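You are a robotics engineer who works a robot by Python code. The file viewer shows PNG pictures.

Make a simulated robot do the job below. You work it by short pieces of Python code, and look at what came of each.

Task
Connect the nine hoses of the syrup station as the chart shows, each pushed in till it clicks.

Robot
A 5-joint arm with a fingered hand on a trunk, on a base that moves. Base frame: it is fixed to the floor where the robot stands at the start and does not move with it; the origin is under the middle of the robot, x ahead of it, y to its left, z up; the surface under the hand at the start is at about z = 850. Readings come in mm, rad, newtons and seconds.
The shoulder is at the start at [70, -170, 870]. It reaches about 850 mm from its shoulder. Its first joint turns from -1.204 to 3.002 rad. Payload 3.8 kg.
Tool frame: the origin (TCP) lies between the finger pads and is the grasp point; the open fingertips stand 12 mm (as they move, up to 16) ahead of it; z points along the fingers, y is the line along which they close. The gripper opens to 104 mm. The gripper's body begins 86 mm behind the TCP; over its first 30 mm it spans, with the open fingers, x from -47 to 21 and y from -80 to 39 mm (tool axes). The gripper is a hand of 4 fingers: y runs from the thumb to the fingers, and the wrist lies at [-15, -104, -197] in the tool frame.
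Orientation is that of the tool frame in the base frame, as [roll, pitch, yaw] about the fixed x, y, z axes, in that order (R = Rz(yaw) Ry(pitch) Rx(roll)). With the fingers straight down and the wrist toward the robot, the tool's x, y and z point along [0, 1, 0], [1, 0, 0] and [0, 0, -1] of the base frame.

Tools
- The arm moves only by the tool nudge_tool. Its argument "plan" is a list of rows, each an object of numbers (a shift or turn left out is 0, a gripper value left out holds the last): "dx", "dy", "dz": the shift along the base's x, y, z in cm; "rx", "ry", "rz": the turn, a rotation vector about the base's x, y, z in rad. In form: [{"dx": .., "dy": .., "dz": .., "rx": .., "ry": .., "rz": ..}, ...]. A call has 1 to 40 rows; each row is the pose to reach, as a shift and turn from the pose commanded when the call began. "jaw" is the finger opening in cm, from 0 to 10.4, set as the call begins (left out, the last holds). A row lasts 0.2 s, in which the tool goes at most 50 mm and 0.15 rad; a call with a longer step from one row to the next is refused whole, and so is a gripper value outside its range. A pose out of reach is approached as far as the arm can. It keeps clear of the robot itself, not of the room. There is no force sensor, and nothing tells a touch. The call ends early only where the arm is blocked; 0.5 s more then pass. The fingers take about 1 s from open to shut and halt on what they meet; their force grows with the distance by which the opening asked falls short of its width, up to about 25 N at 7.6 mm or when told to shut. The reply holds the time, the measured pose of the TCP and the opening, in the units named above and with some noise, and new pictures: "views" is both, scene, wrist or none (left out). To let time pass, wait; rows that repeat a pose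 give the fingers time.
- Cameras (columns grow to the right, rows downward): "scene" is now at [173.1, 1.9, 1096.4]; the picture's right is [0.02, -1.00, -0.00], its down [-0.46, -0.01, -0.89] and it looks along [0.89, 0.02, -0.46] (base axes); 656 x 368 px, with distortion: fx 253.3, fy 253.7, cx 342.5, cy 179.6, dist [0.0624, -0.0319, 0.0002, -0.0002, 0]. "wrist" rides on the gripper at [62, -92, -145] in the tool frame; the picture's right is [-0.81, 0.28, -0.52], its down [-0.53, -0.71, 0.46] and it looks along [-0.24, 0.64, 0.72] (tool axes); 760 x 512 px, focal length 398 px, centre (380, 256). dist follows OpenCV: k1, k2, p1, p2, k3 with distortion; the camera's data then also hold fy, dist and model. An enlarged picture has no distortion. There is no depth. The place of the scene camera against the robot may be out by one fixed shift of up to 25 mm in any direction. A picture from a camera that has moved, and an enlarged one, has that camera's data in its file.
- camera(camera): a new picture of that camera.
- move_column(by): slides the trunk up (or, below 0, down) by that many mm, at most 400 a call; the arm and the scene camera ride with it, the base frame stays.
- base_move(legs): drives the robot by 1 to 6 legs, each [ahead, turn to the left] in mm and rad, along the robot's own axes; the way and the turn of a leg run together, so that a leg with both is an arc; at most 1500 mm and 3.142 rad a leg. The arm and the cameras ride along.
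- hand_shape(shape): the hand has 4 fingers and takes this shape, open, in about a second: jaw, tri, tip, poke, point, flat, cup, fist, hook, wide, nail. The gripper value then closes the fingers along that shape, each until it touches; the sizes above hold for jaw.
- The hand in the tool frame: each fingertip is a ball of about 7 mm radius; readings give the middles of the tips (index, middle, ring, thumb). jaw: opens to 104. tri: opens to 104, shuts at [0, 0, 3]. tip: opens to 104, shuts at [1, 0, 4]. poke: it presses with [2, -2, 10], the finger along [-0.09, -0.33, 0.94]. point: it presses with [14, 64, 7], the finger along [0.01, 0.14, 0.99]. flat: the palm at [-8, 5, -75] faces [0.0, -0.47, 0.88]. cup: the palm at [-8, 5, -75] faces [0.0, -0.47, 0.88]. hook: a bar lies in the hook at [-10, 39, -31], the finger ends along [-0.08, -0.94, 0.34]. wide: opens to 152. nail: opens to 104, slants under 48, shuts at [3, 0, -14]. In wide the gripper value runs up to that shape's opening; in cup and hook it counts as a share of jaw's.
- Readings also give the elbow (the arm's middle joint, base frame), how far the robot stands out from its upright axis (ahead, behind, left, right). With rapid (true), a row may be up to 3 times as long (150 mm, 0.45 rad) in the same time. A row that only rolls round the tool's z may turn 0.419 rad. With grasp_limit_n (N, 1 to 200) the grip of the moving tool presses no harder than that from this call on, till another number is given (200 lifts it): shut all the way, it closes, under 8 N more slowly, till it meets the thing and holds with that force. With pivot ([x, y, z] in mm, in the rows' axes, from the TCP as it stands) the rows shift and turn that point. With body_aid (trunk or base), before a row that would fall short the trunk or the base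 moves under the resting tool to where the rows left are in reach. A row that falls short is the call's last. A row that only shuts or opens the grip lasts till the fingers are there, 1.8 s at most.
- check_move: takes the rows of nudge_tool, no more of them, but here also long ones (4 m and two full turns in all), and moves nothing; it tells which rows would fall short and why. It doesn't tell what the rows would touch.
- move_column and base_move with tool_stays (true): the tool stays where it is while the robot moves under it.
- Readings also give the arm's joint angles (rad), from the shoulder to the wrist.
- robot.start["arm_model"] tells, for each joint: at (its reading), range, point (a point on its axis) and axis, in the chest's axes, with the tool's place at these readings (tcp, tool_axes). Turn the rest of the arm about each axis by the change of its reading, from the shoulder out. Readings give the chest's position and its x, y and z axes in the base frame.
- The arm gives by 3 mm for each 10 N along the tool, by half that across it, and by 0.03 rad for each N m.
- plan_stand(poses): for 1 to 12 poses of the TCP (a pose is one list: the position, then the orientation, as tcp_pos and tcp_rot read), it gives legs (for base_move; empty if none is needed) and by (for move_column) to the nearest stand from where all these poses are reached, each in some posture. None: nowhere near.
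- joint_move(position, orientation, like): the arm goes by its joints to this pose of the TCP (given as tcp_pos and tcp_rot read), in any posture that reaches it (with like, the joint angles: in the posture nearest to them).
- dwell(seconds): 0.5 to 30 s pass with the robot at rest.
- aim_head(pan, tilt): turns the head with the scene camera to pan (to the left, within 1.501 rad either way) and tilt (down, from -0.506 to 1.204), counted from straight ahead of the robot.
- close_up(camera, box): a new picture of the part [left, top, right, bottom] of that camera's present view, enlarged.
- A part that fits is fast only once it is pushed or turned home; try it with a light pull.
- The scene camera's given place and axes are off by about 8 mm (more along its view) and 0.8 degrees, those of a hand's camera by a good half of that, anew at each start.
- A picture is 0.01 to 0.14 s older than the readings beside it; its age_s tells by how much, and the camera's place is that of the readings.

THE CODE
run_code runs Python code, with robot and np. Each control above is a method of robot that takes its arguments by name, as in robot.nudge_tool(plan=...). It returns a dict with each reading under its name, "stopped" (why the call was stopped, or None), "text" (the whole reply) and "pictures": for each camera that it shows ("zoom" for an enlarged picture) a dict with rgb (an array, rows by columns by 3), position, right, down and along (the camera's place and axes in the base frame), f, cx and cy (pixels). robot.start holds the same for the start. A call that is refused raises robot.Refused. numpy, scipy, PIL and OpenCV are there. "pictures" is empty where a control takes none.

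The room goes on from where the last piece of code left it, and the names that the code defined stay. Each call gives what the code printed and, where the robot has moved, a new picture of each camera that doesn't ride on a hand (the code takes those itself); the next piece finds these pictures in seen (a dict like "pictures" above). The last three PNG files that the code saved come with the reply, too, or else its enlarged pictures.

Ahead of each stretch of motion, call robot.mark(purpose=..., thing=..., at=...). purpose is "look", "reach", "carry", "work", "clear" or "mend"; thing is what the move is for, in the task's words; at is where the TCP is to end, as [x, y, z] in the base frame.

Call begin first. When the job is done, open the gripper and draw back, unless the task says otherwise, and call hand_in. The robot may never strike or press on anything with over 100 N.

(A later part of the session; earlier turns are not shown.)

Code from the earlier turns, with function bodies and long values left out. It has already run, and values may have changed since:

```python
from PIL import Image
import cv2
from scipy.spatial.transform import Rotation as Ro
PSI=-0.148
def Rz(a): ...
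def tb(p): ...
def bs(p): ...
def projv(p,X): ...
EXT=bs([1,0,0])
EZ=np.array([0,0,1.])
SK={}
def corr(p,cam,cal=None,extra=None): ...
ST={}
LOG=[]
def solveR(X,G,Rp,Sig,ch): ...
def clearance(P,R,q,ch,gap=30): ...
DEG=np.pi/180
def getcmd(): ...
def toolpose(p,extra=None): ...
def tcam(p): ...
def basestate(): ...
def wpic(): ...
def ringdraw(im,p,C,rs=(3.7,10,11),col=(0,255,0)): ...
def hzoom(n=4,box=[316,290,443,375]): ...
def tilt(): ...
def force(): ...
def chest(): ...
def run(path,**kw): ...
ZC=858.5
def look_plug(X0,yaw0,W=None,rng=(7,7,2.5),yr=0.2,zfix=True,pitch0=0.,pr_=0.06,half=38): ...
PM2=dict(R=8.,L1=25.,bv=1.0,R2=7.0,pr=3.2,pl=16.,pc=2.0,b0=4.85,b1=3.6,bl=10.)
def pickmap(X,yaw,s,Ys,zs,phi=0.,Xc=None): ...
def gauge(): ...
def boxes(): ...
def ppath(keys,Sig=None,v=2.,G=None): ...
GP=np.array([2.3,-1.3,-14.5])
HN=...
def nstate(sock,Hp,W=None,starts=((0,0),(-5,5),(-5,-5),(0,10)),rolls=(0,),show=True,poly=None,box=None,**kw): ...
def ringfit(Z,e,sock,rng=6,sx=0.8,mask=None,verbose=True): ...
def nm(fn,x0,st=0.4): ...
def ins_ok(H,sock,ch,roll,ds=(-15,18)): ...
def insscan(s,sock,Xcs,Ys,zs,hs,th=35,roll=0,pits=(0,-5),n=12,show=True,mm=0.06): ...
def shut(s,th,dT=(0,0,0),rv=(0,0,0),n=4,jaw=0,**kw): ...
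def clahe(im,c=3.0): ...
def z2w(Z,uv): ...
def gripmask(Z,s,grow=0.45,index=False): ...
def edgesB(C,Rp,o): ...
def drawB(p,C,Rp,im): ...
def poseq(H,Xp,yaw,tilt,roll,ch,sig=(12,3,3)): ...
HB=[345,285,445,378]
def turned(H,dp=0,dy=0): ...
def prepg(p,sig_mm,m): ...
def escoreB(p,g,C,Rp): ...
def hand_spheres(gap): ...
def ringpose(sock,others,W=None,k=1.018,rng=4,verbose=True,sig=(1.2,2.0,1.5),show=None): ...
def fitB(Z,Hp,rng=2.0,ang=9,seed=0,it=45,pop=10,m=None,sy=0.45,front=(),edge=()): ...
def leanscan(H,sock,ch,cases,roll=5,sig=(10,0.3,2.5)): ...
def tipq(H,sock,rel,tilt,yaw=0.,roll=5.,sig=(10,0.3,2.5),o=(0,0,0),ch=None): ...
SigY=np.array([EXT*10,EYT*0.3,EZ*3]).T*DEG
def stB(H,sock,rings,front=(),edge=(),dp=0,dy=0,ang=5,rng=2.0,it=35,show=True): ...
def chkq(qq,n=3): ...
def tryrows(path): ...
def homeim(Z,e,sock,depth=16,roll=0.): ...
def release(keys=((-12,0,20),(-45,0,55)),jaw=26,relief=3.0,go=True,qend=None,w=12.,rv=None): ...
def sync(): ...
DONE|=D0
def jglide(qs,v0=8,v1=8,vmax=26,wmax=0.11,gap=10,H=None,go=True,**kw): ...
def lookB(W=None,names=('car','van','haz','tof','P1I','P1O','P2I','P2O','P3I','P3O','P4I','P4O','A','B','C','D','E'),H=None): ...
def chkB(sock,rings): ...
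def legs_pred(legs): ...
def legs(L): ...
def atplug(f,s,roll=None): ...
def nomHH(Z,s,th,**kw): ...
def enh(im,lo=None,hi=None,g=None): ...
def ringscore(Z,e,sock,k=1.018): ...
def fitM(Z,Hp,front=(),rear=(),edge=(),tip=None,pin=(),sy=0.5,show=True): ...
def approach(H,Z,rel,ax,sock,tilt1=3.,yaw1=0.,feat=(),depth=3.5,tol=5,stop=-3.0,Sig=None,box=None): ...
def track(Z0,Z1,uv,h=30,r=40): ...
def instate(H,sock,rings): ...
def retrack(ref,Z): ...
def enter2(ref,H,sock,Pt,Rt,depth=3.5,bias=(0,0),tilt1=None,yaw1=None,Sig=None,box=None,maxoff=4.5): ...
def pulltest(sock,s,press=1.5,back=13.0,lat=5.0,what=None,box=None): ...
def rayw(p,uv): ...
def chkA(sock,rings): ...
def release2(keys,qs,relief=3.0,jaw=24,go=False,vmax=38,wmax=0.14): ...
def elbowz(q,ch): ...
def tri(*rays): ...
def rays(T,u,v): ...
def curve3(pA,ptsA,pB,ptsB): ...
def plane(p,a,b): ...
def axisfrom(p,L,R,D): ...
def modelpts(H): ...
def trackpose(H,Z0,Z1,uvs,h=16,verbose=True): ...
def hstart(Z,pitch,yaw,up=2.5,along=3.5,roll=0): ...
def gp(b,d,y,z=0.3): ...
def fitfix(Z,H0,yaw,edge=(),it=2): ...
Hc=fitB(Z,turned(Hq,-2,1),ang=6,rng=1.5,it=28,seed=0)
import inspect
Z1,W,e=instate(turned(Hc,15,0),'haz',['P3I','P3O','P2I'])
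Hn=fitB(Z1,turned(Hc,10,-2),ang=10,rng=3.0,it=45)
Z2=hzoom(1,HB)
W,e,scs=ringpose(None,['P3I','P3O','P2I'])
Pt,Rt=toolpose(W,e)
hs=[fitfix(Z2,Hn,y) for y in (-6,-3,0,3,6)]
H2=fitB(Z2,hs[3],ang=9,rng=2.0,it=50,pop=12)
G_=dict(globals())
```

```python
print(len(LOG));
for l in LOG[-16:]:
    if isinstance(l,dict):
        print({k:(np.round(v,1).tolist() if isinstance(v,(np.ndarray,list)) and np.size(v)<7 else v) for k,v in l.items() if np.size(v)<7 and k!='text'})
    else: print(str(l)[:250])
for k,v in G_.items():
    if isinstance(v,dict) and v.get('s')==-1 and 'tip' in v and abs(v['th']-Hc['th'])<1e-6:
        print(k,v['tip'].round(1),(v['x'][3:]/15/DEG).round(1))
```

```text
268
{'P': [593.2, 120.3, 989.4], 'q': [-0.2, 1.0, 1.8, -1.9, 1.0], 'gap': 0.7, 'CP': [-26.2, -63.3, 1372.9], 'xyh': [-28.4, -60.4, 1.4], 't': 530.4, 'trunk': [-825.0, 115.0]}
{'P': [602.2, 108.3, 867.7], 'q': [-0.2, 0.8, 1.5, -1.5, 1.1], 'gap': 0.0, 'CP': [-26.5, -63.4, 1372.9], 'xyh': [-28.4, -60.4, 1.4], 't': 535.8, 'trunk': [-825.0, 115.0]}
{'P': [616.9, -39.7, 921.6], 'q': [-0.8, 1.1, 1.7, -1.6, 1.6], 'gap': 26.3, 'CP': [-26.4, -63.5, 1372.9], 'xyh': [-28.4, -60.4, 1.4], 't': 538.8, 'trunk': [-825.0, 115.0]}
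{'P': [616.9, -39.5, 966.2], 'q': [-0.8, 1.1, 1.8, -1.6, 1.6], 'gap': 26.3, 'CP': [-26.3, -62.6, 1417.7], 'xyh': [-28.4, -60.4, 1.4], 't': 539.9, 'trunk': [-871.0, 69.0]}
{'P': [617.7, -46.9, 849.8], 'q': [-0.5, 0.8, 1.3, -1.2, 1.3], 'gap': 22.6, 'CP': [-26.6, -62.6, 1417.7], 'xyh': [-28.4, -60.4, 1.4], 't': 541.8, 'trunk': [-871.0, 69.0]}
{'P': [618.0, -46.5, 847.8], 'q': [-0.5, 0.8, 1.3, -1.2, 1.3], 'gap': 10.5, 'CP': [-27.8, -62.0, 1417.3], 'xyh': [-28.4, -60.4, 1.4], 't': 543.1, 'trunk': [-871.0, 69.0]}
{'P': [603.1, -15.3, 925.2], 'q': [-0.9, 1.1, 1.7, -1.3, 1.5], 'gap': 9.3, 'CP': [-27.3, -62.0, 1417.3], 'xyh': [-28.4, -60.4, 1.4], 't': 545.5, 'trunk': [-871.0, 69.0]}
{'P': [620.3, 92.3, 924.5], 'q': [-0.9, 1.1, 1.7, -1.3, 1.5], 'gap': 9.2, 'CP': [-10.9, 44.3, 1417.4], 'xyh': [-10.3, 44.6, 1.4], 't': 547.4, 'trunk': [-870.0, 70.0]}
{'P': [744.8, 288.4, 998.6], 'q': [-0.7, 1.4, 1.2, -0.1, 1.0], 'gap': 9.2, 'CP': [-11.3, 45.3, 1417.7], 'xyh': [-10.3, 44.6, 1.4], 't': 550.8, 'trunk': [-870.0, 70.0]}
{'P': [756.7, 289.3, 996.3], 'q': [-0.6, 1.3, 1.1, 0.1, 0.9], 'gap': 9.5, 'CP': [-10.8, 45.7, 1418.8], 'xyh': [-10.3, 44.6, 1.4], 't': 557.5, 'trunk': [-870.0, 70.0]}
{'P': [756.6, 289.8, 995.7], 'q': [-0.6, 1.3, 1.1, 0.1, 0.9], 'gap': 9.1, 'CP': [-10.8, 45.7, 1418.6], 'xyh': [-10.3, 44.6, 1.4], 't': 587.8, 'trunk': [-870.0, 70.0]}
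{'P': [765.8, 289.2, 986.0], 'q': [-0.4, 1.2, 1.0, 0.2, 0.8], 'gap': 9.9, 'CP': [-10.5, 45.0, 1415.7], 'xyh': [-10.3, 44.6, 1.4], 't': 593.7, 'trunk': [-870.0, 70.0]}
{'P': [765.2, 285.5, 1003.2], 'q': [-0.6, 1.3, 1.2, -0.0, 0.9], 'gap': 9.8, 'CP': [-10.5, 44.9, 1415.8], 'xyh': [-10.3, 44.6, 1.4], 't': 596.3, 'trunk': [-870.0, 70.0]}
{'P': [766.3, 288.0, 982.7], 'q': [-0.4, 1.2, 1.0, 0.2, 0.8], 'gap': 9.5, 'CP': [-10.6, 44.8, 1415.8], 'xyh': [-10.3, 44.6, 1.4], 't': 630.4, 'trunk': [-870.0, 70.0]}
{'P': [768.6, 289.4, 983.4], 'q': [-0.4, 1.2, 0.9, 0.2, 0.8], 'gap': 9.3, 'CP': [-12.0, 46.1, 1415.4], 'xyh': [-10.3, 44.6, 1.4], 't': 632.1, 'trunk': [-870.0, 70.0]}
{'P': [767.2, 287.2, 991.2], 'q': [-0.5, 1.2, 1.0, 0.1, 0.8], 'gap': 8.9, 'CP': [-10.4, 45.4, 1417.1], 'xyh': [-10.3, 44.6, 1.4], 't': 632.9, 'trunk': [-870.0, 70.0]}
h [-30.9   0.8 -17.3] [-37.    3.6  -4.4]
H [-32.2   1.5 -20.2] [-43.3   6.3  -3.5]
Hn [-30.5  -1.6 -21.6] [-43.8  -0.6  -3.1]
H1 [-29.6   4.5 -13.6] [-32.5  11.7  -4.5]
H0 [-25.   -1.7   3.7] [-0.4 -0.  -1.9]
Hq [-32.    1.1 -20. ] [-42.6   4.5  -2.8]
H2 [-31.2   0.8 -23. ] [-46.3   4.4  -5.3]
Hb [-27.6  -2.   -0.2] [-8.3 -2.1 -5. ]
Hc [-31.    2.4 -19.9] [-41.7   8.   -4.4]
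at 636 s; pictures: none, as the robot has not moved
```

```python
Pc,Rc=getcmd();ch=chest();o=tb(Pt+Rt@H2['tip']-Pc-Rc@H2['tip']);print('tip offset meas-cmd',o.round(1))
def cand(a,yw,rel,H=H2,ro=0):
    R=Ro.from_rotvec(bs([ro,a,yw])*DEG).as_matrix()@Rc
    q=solveR(SK['haz']+bs(np.array(rel,float)),H['tip'],R,SigY,ch)
    if q is None:print('none');return
    ax=np.arcsin(tb(q['R']@H['e'])[1:])/DEG
    Hs=hand_spheres(9);C=tb(q['P']+Hs[:,:3]@q['R'].T-SK['haz']);cl=-(C[:,0]+Hs[:,3]);i=np.argsort(cl)[:3]
    print(a,yw,'axis',ax.round(1),'theta %.0f'%(np.arcsin(q['R'][:,2]@EXT)/DEG),'u',(q['u']*[10,.3,3]).round(1),q['q'].round(2),[(HN[j],round(cl[j],1)) for j in i],clearance(q['P'],q['R'],q['q'],ch,9));return q
for a in (2,8,11,14):
    for yw in (0,6,12):cand(a,yw,(2.5,0,1.7))
print(boxes())
```

```text
tip offset meas-cmd [-0.8 -1.4 -0.2]
Traceback (most recent call last):
  File "code483", line 10, in <module>
    for yw in (0,6,12):cand(a,yw,(2.5,0,1.7))
                       ~~~~^^^^^^^^^^^^^^^^^^
  File "code483", line 7, in cand
    Hs=hand_spheres(9);C=tb(q['P']+Hs[:,:3]@q['R'].T-SK['haz']);cl=-(C[:,0]+Hs[:,3]);i=np.argsort(cl)[:3]
                         ~~^^^^^^^^^^^^^^^^^^^^^^^^^^^^^^^^^^^^
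  File "code10", line 4, in tb
    def tb(p):return Rz(-PSI)@np.array(p,float)
                     ~~~~~~~~^~~~~~~~~~~~~~~~~~
ValueError: matmul: Input operand 1 has a mismatch in its core dimension 0, with gufunc signature (n?,k),(k,m?)->(n?,m?) (size 16 is different from 3)
at 636 s; pictures: none, as the robot has not moved
```

```python
def cand(a,yw,rel,H=H2,ro=0):
    R=Ro.from_rotvec(bs([ro,a,yw])*DEG).as_matrix()@Rc
    q=solveR(SK['haz']+bs(np.array(rel,float)),H['tip'],R,SigY,ch)
    if q is None:print('none');return
    ax=np.arcsin(tb(q['R']@H['e'])[1:])/DEG
    Hs=hand_spheres(9);C=(q['P']+Hs[:,:3]@q['R'].T-SK['haz'])@Rz(PSI);cl=-(C[:,0]+Hs[:,3]);i=np.argsort(cl)[:3]
    print(a,yw,'axis',ax.round(1),'theta %.0f'%(np.arcsin(q['R'][:,2]@EXT)/DEG),'u',(q['u']*[10,.3,3]).round(1),q['q'].round(2),[(HN[j],round(float(cl[j]),1)) for j in i],clearance(q['P'],q['R'],q['q'],ch,9));return q
for a in (2,8,11,14):
    for yw in (0,6,12):cand(a,yw,(2.5,0,1.7))
print(boxes())
```

```text
2 0 axis [-3.9 40.2] theta 29 u [ 4.2 -0.  -0.2] [-0.42  1.17  0.95  0.23  0.77] [('ringPIP', 3.1), ('ringKn', 6.2), ('midPIP', 14.2)] (2.2, 'ringPIP', 'rack')
2 6 axis [-2.4 40.5] theta 28 u [ 8.  -0.  -0.9] [-0.35  1.12  0.82  0.43  0.67] [('ringPIP', 4.4), ('ringKn', 5.1), ('thIP', 12.0)] (3.5, 'ringPIP', 'rack')
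2 12 axis [-3.5 41.1] theta 27 u [13.1 -0.  -3.7] [-0.26  1.07  0.68  0.61  0.58] [('ringKn', 4.5), ('ringPIP', 5.2), ('thIP', 9.6)] (3.6, 'ringKn', 'rack')
8 0 axis [-7.2 33.6] theta 23 u [ 9.6 -0.  -0.8] [-0.37  1.14  0.85  0.38  0.84] [('ringPIP', 1.2), ('ringKn', 4.4), ('palm', 11.8)] (0.2, 'ringPIP', 'rack')
8 6 axis [-6.7 34. ] theta 23 u [14.1 -0.  -2.9] [-0.28  1.09  0.72  0.56  0.74] [('ringPIP', 2.2), ('ringKn', 3.7), ('palm', 11.0)] (1.3, 'ringPIP', 'rack')
none
11 0 axis [-8.9 30.1] theta 21 u [12.7 -0.  -1.5] [-0.34  1.12  0.8   0.46  0.87] [('ringPIP', 0.1), ('ringKn', 3.5), ('palm', 8.6)] (-0.9, 'ringPIP', 'rack')
11 6 axis [-8.8 30.6] theta 21 u [16.6 -0.  -4.5] [-0.25  1.08  0.67  0.61  0.79] [('ringPIP', 1.0), ('ringKn', 3.1), ('palm', 8.3)] (0.1, 'ringPIP', 'rack')
none
14 0 axis [-10.7  26.6] theta 18 u [15.7 -0.  -2.6] [-0.3   1.1   0.74  0.53  0.91] [('ringPIP', -1.1), ('ringKn', 2.7), ('palm', 5.4)] (-2.1, 'ringPIP', 'rack')
14 6 axis [-10.7  27.2] theta 18 u [18.6 -0.  -6.4] [-0.23  1.06  0.64  0.65  0.83] [('ringPIP', -0.3), ('ringKn', 2.5), ('palm', 5.7)] (-1.2, 'ringPIP', 'rack')
none
{'table': ([392, -335, 760.5], [860, 715, 850.5]), 'rack': ([np.float64(728.6380361511509), 200, 850.5], [860, 705, 1150.5]), 'mix': ([np.float64(729.6380361511509), -108, 850.5], [830, 152, 950.5]), 'water': ([np.float64(729.6380361511509), -285, 850.5], [830, -190, 985.5]), 'chart': ([815, -300, 850.5], [900, 200, 1330.5]), 'wall': ([860, -3000, 0], [1000, 1000, 3000]), 'left': ([-2000, 752, 0], [1000, 900, 3000]), 'plugcar': ([np.float64(701.5498998037399), np.float64(626.904795093376), np.float64(1008.7511739840329)], [np.float64(729.5498998037399), np.float64(640.904795093376), np.float64(1022.7511739840329)]), 'bootcar': ([np.float64(669.5498998037399), np.float64(630.404795093376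), np.float64(1011.7511739840329)], [np.float64(701.5498998037399), np.float64(637.404795093376), np.float64(1019.2511739840329)]), 'plugP2O': ([np.float64(701.6380361511509), np.float64(481.3975014102477), np.float64(888.849157594133)], [np.float64(729.6380361511509), np.float64(495.3975014102477), np.float64(902.849157594133)]), 'bootP2O': ([np.float64(669.6380361511509), np.float64(484.8975014102477), np.float64(891.849157594133)], [np.float64(701.6380361511509), np.float64(491.8975014102477), np.float64(899.349157594133)]), 'plugwat': ([np.float64(701.6235701609594), np.float64(-241.2764506912578), np.float64(888.9209522621444)], [np.float64(729.6235701609594), np.float64(-227.2764506912578), np.float64(902.9209522621444)]), 'bootwat': ([np.float64(669.6235701609594), np.float64(-237.7764506912578), np.float64(891.9209522621444)], [np.float64(701.6235701609594), np.float64(-230.7764506912578), np.float64(899.4209522621444)]), 'plugE': ([np.float64(701.5220418607246), np.float64(-73.1689958314063), np.float64(888.9209522621444)], [np.float64(729.5220418607246), np.float64(-59.168995831406306), np.float64(902.9209522621444)]), 'bootE': ([np.float64(669.5220418607246), np.float64(-69.6689958314063), np.float64(891.9209522621444)], [np.float64(701.5220418607246), np.float64(-62.668995831406306), np.float64(899.4209522621444)]), 'plugvan': ([np.float64(701.54989980374), np.float64(507.29268731414913), np.float64(1008.7511739840329)], [np.float64(729.54989980374), np.float64(521.2926873141491), np.float64(1022.7511739840329)]), 'bootvan': ([np.float64(669.54989980374), np.float64(510.79268731414913), np.float64(1011.7511739840329)], [np.float64(701.54989980374), np.float64(517.7926873141491), np.float64(1019.2511739840329)]), 'plugP3O': ([np.float64(701.638036151151), np.float64(361.7853936310206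), np.float64(888.849157594133)], [np.float64(729.638036151151), np.float64(375.7853936310206), np.float64(902.849157594133)]), 'bootP3O': ([np.float64(669.638036151151), np.float64(365.2853936310206), np.float64(891.849157594133)], [np.float64(701.638036151151), np.float64(372.2853936310206), np.float64(899.349157594133)]), 'plugP1O': ([np.float64(701.638036151151), np.float64(601.0096091894748), np.float64(888.849157594133)], [np.float64(729.638036151151), np.float64(615.0096091894748), np.float64(902.849157594133)]), 'bootP1O': ([np.float64(669.638036151151), np.float64(604.5096091894748), np.float64(891.849157594133)], [np.float64(701.638036151151), np.float64(611.5096091894748), np.float64(899.349157594133)]), 'plugP2I': ([np.float64(701.6380361511509), np.float64(533.1878732180504), np.float64(888.849157594133)], [np.float64(729.6380361511509), np.float64(547.1878732180504), np.float64(902.849157594133)]), 'bootP2I': ([np.float64(669.6380361511509), np.float64(536.6878732180504), np.float64(891.849157594133)], [np.float64(701.6380361511509), np.float64(543.6878732180504), np.float64(899.349157594133)]), 'plugP1I': ([np.float64(701.638036151151), np.float64(652.7999809972774), np.float64(888.849157594133)], [np.float64(729.638036151151), np.float64(666.7999809972774), np.float64(902.849157594133)]), 'bootP1I': ([np.float64(669.638036151151), np.float64(656.2999809972774), np.float64(891.849157594133)], [np.float64(701.638036151151), np.float64(663.2999809972774), np.float64(899.349157594133)]), 'plugP3I': ([np.float64(701.638036151151), np.float64(413.5757654388234), np.float64(888.849157594133)], [np.float64(729.638036151151), np.float64(427.5757654388234), np.float64(902.849157594133)]), 'bootP3I': ([np.float64(669.638036151151), np.float64(417.0757654388234), np.float64(891.849157594133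)], [np.float64(701.638036151151), np.float64(424.0757654388234), np.float64(899.349157594133)]), 'plugA': ([np.float64(701.5220418607246), np.float64(110.29577410791255), np.float64(888.9209522621444)], [np.float64(729.5220418607246), np.float64(124.29577410791255), np.float64(902.9209522621444)]), 'bootA': ([np.float64(669.5220418607246), np.float64(113.79577410791255), np.float64(891.9209522621444)], [np.float64(701.5220418607246), np.float64(120.79577410791255), np.float64(899.4209522621444)]), 'plugP4I': ([np.float64(701.6380361511509), np.float64(293.9636576595963), np.float64(888.849157594133)], [np.float64(729.6380361511509), np.float64(307.9636576595963), np.float64(902.849157594133)]), 'bootP4I': ([np.float64(669.6380361511509), np.float64(297.4636576595963), np.float64(891.849157594133)], [np.float64(701.6380361511509), np.float64(304.4636576595963), np.float64(899.349157594133)])}
at 636 s; pictures: none, as the robot has not moved
```

```python
robot.mark(purpose='mend',thing='white hose plug to HAZELNUT',at=[float(v) for v in ST['P']-12*EZ])
rel0=tb(Pt+Rt@H2['tip']-SK['haz']);tg=np.array([-4.2,0.6,-2.6])
pth=ppath([((-2.5,0,-2),(0,1.5,0.3),4.0),(tg-rel0,(0,10,2),5.0)],G=H2['tip'],Sig=SigY)
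run(pth);gauge()
Z3=hzoom(1,HB);W,e,scs=ringpose(None,['P3I','P3O','P2I','P2O']);Pt,Rt=toolpose(W,e)
print('tip',tb(Pt+Rt@H2['tip']-SK['haz']).round(1),'axis',(np.arcsin(tb(Rt@H2['e'])[1:])/DEG).round(1),'tool-cmd',tb(Pt-getcmd()[0]).round(1))
Z4=hzoom(1,HB)
Image.fromarray(np.hstack([drawB(tcam(Z3),H2['C'],H2['R'],enh(Z3['rgb'])),drawB(tcam(Z4),H2['C'],H2['R'],enh(Z4['rgb']))])).save('w.png')
Image.fromarray(enh(W['rgb'])).save('z.png')
```

```text
rows 7 u [ 1.24 -0.05 -0.52] q [-0.33  1.11  0.8   0.47  0.83] (5.9, 'ringPIP', 'rack')
t 637.6 tcp [704.5 407.8 982.8] err [-1.  -0.4  0.1] [ 4.  1. -3.] gap 9.3 trunk+0 stopped: None
   push -0 N, side lean -0.1
tips [[3.5, 11.0, -13.6], [3.3, -13.4, -16.3]] gap 9.3
ring offset [1.06 0.11 0.14] {'P3I': 0.25, 'P2I': 0.13, 'P2O': 0.23}
tip [-4.1  0.1 -2.4] axis [-7.6 31.5] tool-cmd [-0.7 -1.8 -0. ]
at 645 s; pictures: scene, w.png, z.png
```

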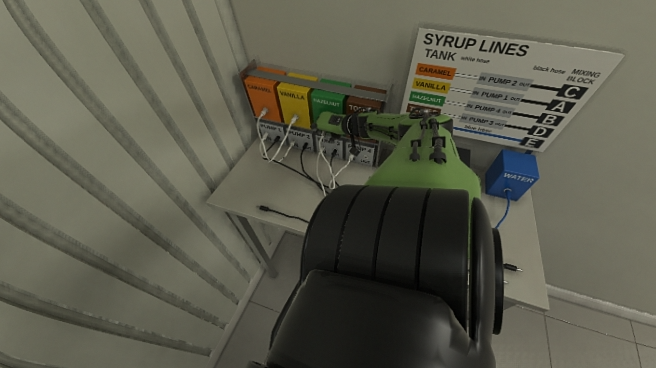

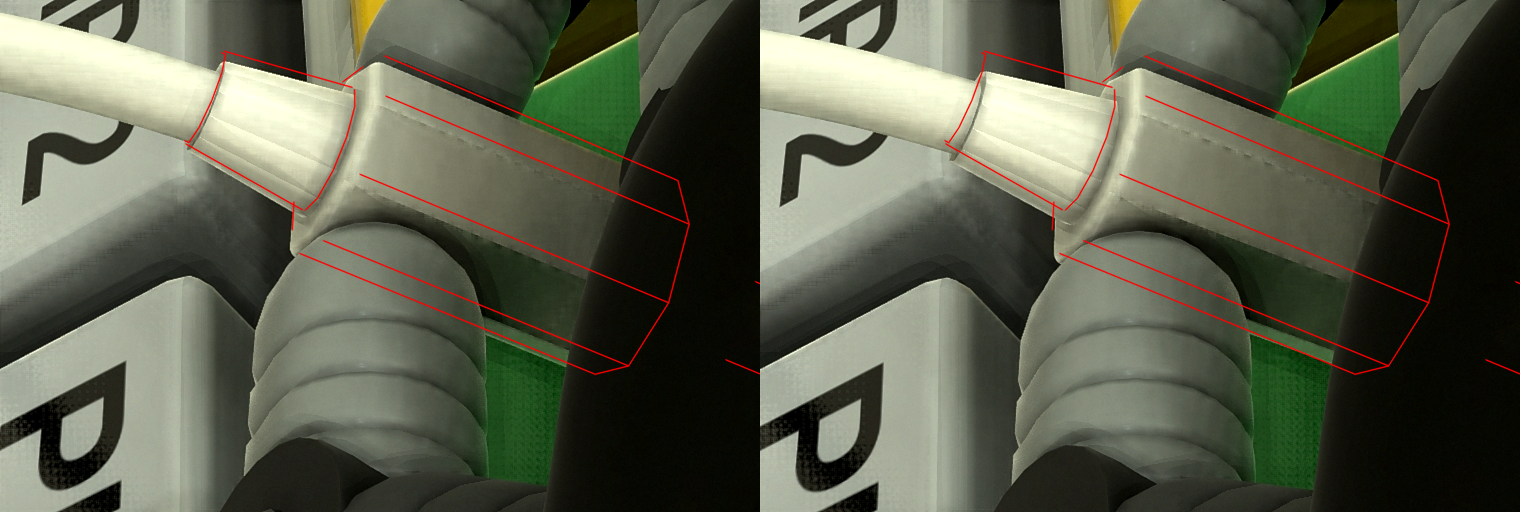

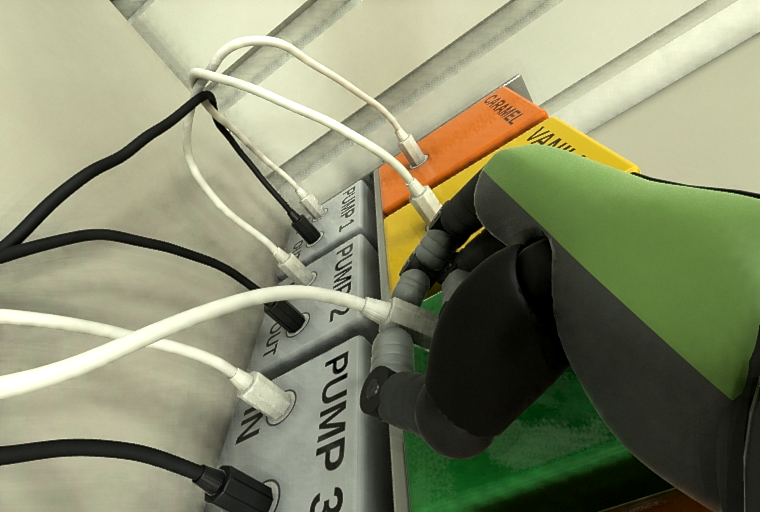

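```python
Z5=hzoom(1,HB)
H5=fitB(Z5,H2,ang=9,rng=2.0,it=50,pop=12)
print('tip',tb(Pt+Rt@H5['tip']-SK['haz']).round(1),'axis',(np.arcsin(tb(Rt@H5['e'])[1:])/DEG).round(1))
Z6=hzoom(1,HB)
Image.fromarray(np.hstack([H5['im'],drawB(tcam(Z6),H5['C'],H5['R'],enh(Z6['rgb']))])).save('w.png')
```

```text
others [(9.8, [-31.4, 0.3, -21.8]), (9.8, [-31.4, 0.3, -21.8]), (9.8, [-31.3, 0.3, -21.7]), (9.8, [-31.4, 0.3, -21.7])]
in hand: along,side,up [2.39 0.23 5.32] pitch,yaw,roll [-44.1   3.8  -8.1] merit 9.8 tip [-31.4   0.3 -21.7]
tips rel. plug (along, side, up): index [-6.2 12.2 -3.4] thumb [ -6.7 -12.    0.3]
tip [-3.4  0.1 -3.6] axis [-7.  29.4]
at 654 s; pictures: w.png
```

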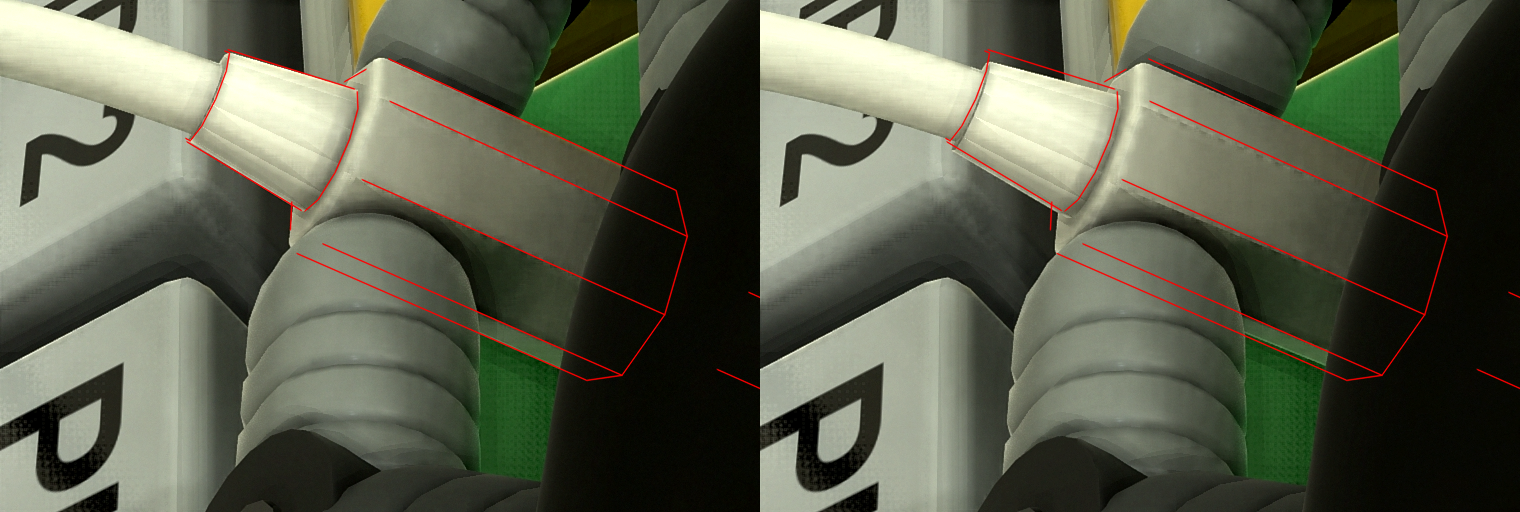

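```python
robot.mark(purpose='work',thing='push the white hose plug into HAZELNUT',at=[float(v) for v in ST['P']+25*EXT+20*EZ])
pth=ppath([((4.8,-1.0,2.8),(0,0,0),3.0),((8.3,-1.8,4.7),(0,0,0),2.2),((8.4,-3.0,8.5),(0,-1.5,0),2.1),((8.3,-4.2,12.5),(0,-4.5,0),2.2)],Sig=SigY)
run(pth);gauge()
Z1,W,e=instate(turned(H5,20,0),'haz',['P3I','P3O','P2I','P2O']);print(tilt(),np.array(ST['tips'])[1:3].round(1).tolist())
```

```text
rows 9 u [-0.47  0.02  0.16] q [-0.4   1.17  0.87  0.38  0.8 ] (-2.5, 'ringPIP', 'rack')
t 657.7 tcp [712.8 406.2 990.5] err [-1.9  3.1 -4.8] [-1.  1.  0.] gap 9.3 trunk+0 stopped: None
   push 4 N, side lean 0.7
tips [[3.9, 10.3, -15.2], [5.2, -14.0, -14.3]] gap 9.3
ring offset [ 2.28  2.27 -1.51] {'P3I': 0.25, 'P3O': 0.24, 'P2I': 0.08, 'P2O': 0.23}
tip [ 5.4  5.  -1.8] axis [ 2.7 15.5] GP [-27.2   4.1 -13. ] tool-cmd [-4.1  1.4 -3.4] theta 25
[-0.605  0.661] [[-9.6, -2.1, -59.1], [-24.6, -4.7, -65.0]]
at 658 s; pictures: scene, w.png
```

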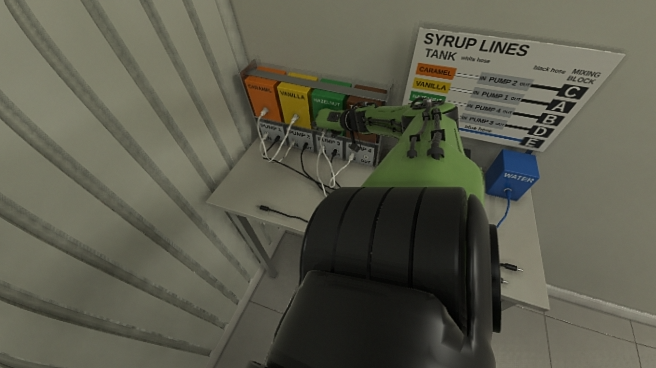

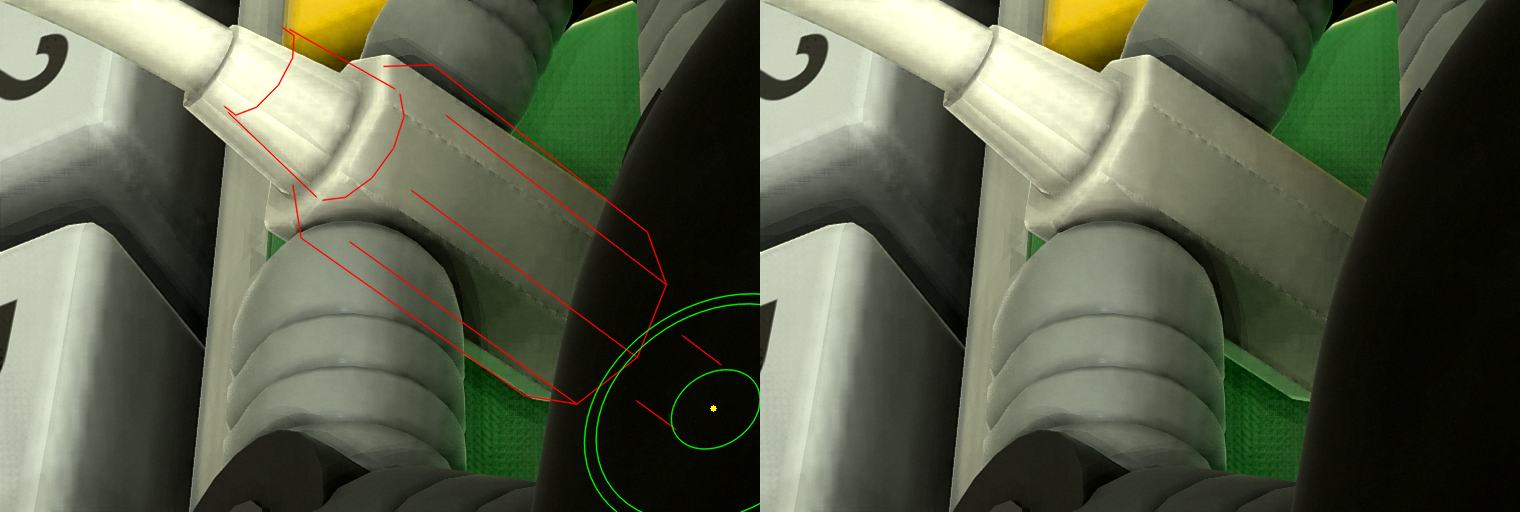

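```python
Z2=hzoom(1,HB);Pt,Rt=toolpose(W,e)
Hn=fitB(Z2,turned(H5,8,-5),ang=10,rng=2.5,it=45,front=[(548,400)])
print('tip',tb(Pt+Rt@Hn['tip']-SK['haz']).round(1),'axis',(np.arcsin(tb(Rt@Hn['e'])[1:])/DEG).round(1))
Z3=hzoom(1,HB)
Image.fromarray(np.hstack([ringdraw(Hn['im'].copy(),corr(Z2,'wrist',extra=e),SK['haz'],rs=(3.7,10.18,11.2)),enh(Z3['rgb'])])).save('w.png')
```

```text
others [(7.0, [-29.9, -1.7, -13.7]), (6.9, [-30.1, -1.5, -13.3]), (6.8, [-30.0, -1.8, -13.7]), (2.9, [-32.4, -0.1, -13.6])]
in hand: along,side,up [ 1.68 -0.64  3.  ] pitch,yaw,roll [-31.5   0.3   3.8] merit 7.0 tip [-29.7  -1.8 -13.8]
tips rel. plug (along, side, up): index [-4.6 12.3 -1.1] thumb [ -5.9 -12.   -2.1]
tip [2.  1.8 0. ] axis [-2.1 21.6]
at 658 s; pictures: w.png
```

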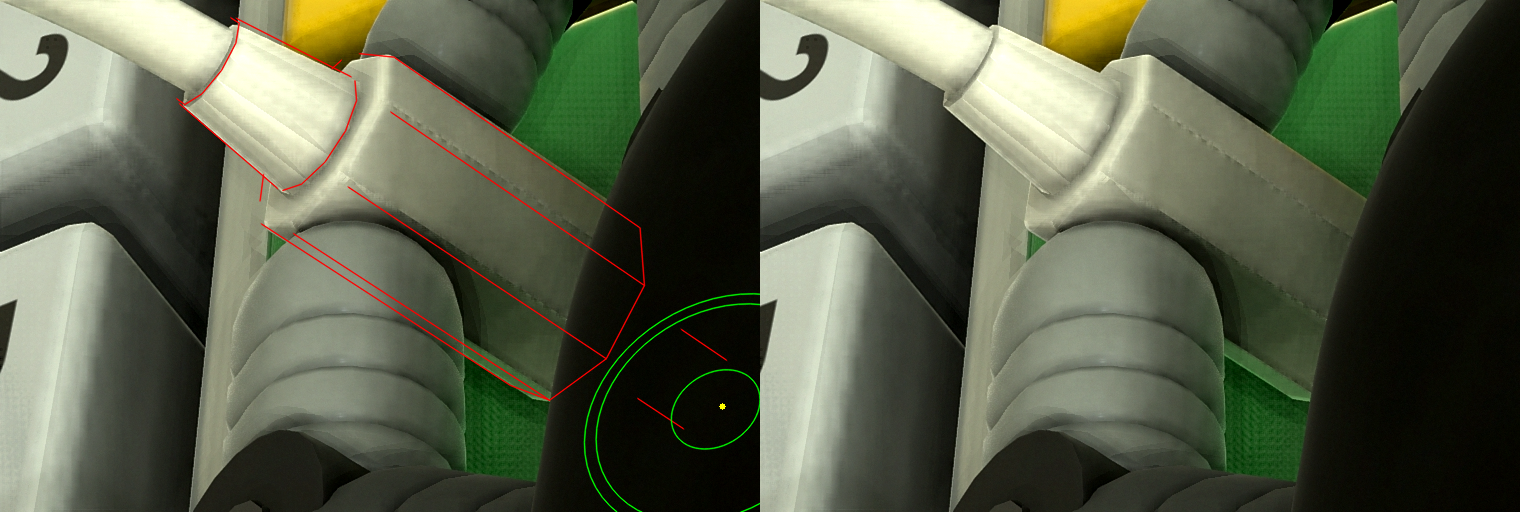

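```python
pth=ppath([((-0.3,-1.2,4.8),(0,-2.5,0),2.5),((0,-2.2,9.2),(0,-5.5,0),2.4)],Sig=SigY)
run(pth);gauge()
Z1,W,e=instate(turned(Hn,24,0),'haz',['P3I','P3O','P2I','P2O']);print(tilt())
```

```text
rows 6 u [-1.02  0.03  0.13] q [-0.59  1.31  1.05  0.17  0.86] (1.6, 'ringPIP', 'rack')
t 659.1 tcp [ 712.   399.6 1002.7] err [-3.6  0.5 -1.7] [ 4.  0. -1.] gap 9.3 trunk+0 stopped: None
   push -0 N, side lean 0.7
tips [[3.4, 9.9, -14.0], [3.9, -13.3, -15.9]] gap 9.3
ring offset [ 1.65  1.31 -0.44] {'P3I': 0.25, 'P3O': 0.24, 'P2I': 0.06, 'P2O': 0.22}
tip [5.3 1.2 1.1] axis [6.5 3.2] GP [-26.5  -1.5  -2.2] tool-cmd [-3.4 -2.  -1.8] theta 30
[0.004 0.654]
at 659 s; pictures: scene, w.png
```

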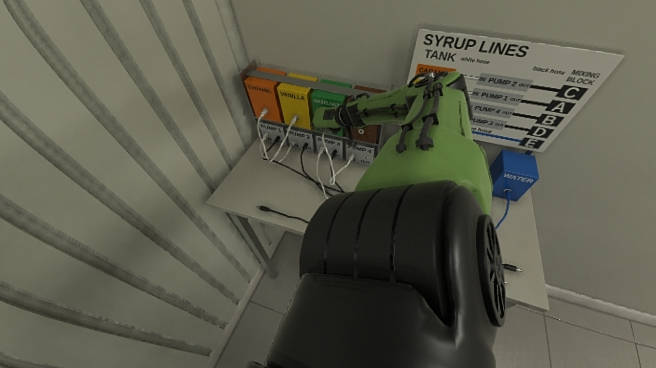

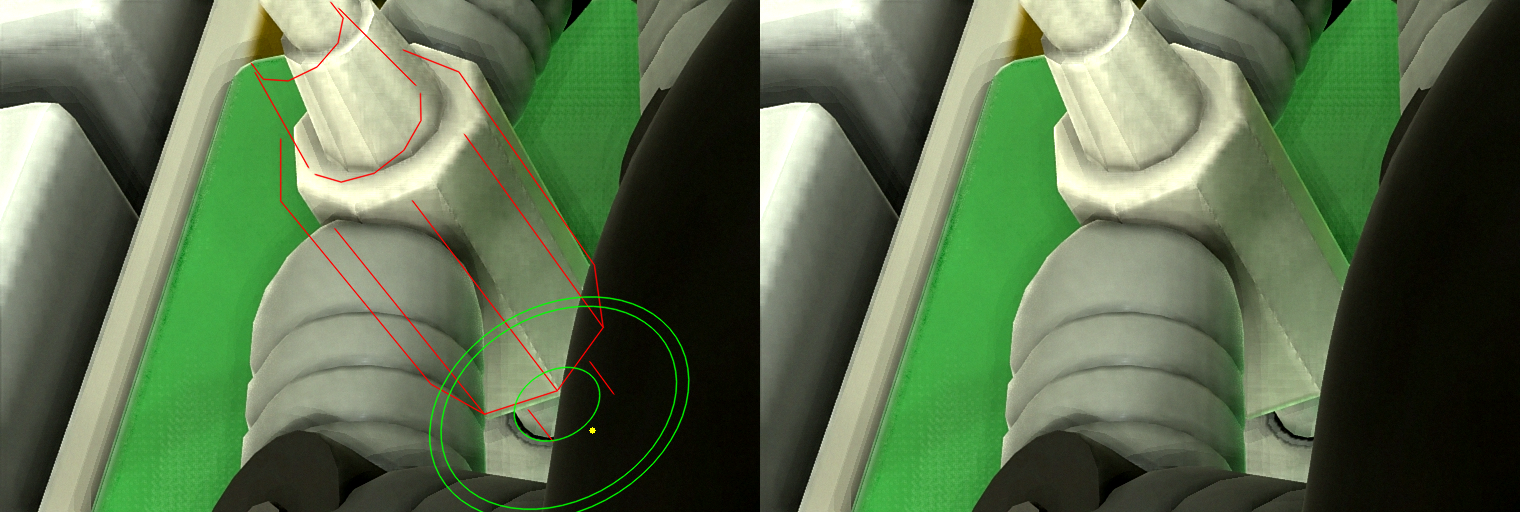

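```python
for lb in (6,8,10):
    pth=ppath([((5,-0.8,-0.3),(0,-lb*0.6,0),2.5),((14,-2.6,-0.5),(0,-lb,0),2.5)],Sig=SigY)
    q=pth[-1];print(lb,'theta %.0f'%(np.arcsin(q['R'][:,2]@EXT)/DEG),tb(q['R'][:,1]).round(2),tryrows(pth))
```

```text
rows 7 u [-0.03  0.    0.  ] q [-0.51  1.26  1.02  0.13  0.71] (-4.8, 'ringPIP', 'rack')
6 theta 36 [-0.13  0.98  0.12] every row is in reach
rows 7 u [-0.19  0.    0.01] q [-0.52  1.27  1.04  0.08  0.68] (-3.3, 'ringPIP', 'rack')
8 theta 38 [-0.14  0.99  0.09] every row is in reach
rows 7 u [-0.33  0.01  0.01] q [-0.53  1.27  1.07  0.04  0.65] (-1.9, 'ringPIP', 'rack')
10 theta 40 [-0.14  0.99  0.06] every row is in reach
at 659 s; pictures: scene
```

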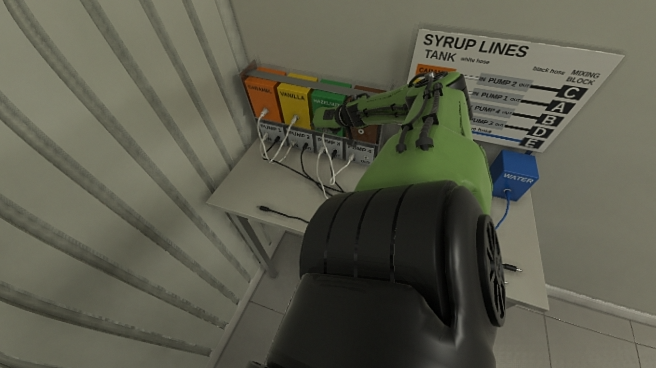

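```python
run(pth);gauge();chkB('haz',['P3I','P3O','P2I','P2O']);print(np.array(ST['tips'])[1:3].round(1).tolist())
```

```text
t 661.2 tcp [ 726.4  399.5 1004. ] err [-5.   3.5 -1.5] [2. 8. 1.] gap 9.5 trunk+0 stopped: None
   push 9 N, side lean 0.7
tips [[2.7, 10.9, -14.5], [5.0, -12.6, -16.5]] gap 9.5
ring offset [-0.64  0.27  0.92] {'P3I': 0.26, 'P3O': 0.24, 'P2I': -0.01, 'P2O': 0.24}
GP [-14.5   0.2  -4. ] tool-cmd [-5.5  2.3 -3.1]
[[-9.6, -2.1, -59.1], [-24.6, -4.7, -65.0]]
at 661 s; pictures: scene, w.png
```

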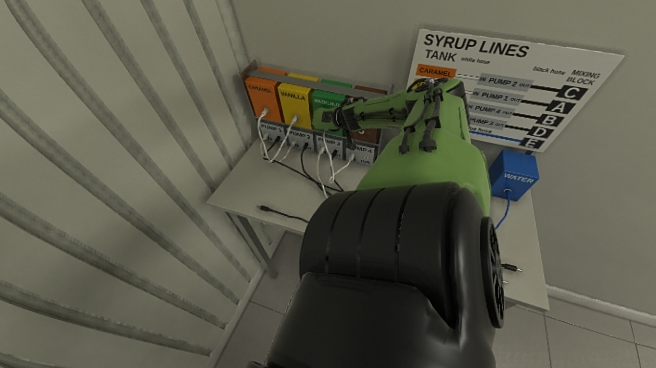

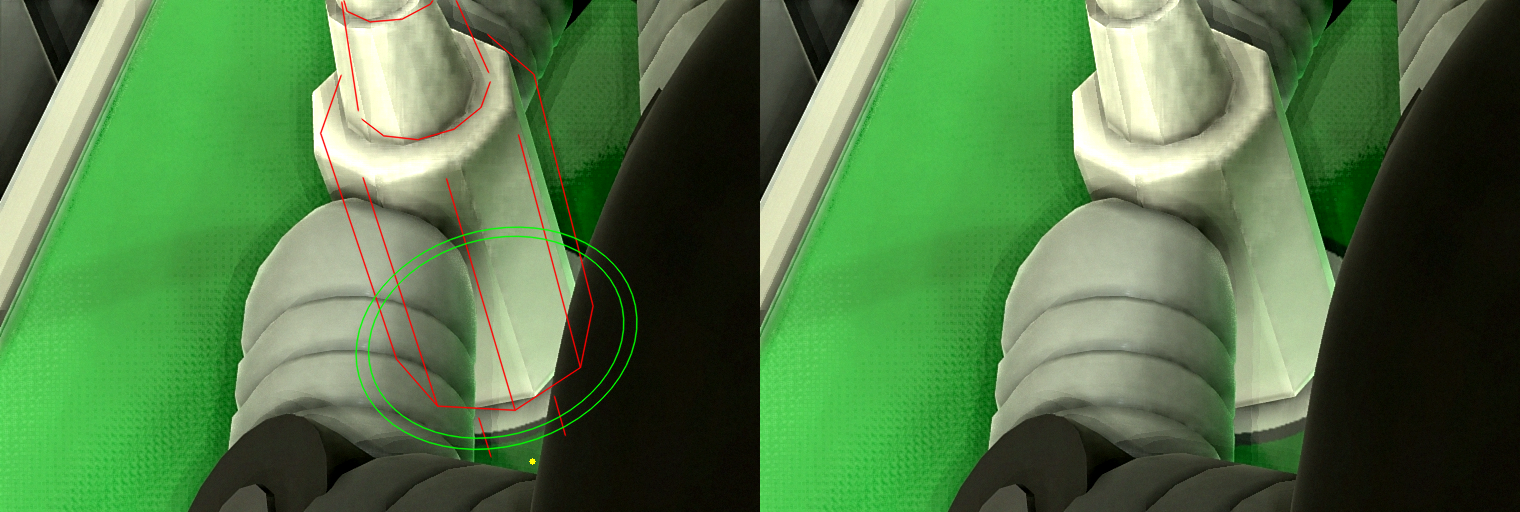

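```python
pulltest('haz',-1,press=3.0,back=13.5,lat=4.5)
```

```text
rows 2 u [ 0.03 -0.   -0.  ] q [-0.53  1.27  1.05  0.05  0.65] (-4.9, 'ringPIP', 'rack')
t 662.0 tcp [ 726.8  399.7 1004. ] err [-7.5  3.6 -1.5] [-0.  3. 10.] gap 9.4 trunk+0 stopped: None
   push 18 N, side lean 0.4
rows 4 u [-0.19  0.   -0.  ] q [-0.58  1.31  1.14 -0.03  0.7 ] (-1.5, 'ringPIP', 'rack')
t 663.1 tcp [ 724.7  398.3 1004.4] err [ 3.9 -2.  -1. ] [ 4. -2. -6.] gap 8.4 trunk+0 stopped: None
   push -15 N, side lean 0.4
tips [[4.3, 11.5, -14.3], [5.0, -12.6, -16.5]] gap 8.4
at 663 s; pictures: scene, z.png
```

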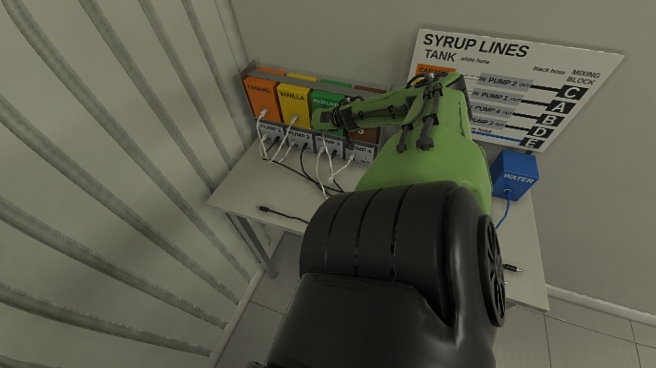

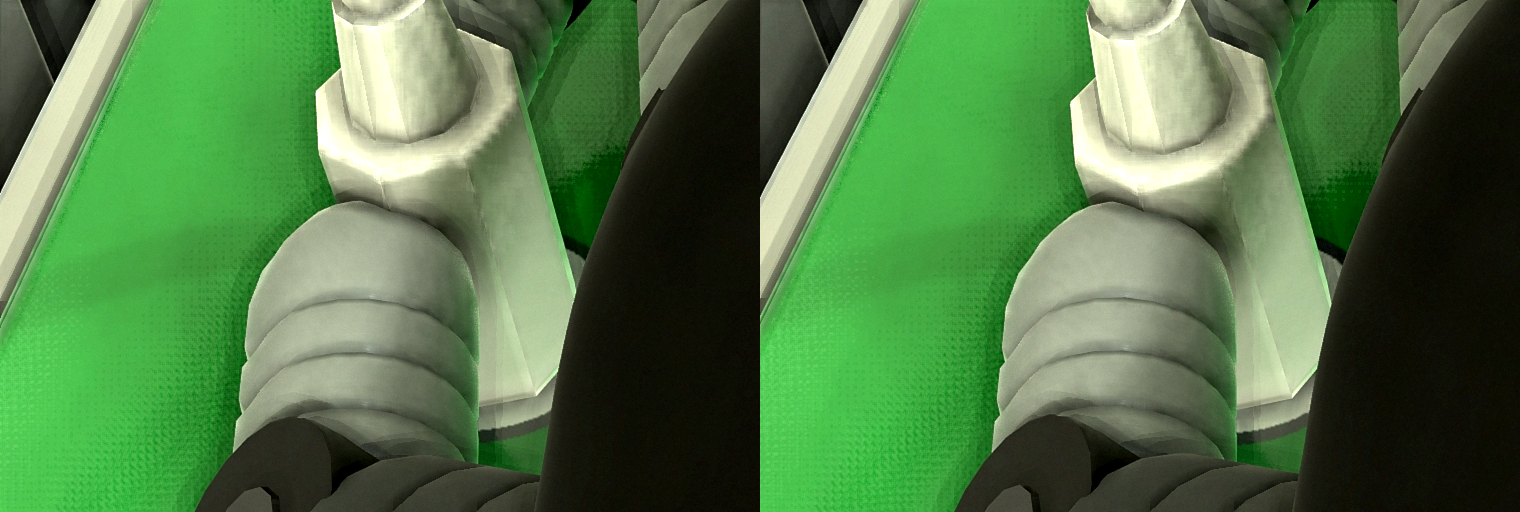

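```python
DONE.add('haz')
print(PSI/DEG)
```

```text
-8.792632554464198
at 663 s; pictures: none, as the robot has not moved
```

```python
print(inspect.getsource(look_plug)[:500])
print(basestate(),chest()[0])
pickmap((458,110),-90*DEG,-1,range(-160,141,20),range(1300,1481,30))
o=insscan(-1,'tof',[-17],range(-160,41,20),range(1340,1481,20),[0],th=35,roll=0,pits=(0,-15,-25))
S=robot.camera(camera='scene')['pictures']['scene'];S['hd']=ST['xyh'][2];print(projv(corr(S,'scene'),bs([458,110,ZC])))
W=wpic();Image.fromarray(enh(W['rgb'])).save('w.png')
```

```text
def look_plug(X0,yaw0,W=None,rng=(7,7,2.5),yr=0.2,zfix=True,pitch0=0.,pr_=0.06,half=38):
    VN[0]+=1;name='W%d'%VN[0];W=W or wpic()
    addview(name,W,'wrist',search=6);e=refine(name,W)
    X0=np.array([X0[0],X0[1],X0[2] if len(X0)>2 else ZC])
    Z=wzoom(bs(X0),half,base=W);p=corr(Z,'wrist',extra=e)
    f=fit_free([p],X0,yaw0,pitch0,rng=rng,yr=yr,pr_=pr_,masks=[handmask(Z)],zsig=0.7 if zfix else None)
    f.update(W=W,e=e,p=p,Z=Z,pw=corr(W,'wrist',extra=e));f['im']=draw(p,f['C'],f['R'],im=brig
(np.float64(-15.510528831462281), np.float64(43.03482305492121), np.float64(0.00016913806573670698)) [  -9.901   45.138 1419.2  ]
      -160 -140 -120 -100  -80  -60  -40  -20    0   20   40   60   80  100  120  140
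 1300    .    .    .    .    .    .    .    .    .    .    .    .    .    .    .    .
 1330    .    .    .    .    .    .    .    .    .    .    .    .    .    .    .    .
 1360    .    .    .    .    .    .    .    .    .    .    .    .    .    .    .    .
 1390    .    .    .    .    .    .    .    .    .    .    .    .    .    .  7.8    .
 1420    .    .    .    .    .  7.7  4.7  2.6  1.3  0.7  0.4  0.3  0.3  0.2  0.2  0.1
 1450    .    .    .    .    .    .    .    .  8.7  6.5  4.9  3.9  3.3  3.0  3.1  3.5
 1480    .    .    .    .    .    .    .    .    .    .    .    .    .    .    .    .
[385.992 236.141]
at 663 s; pictures: w.png
```

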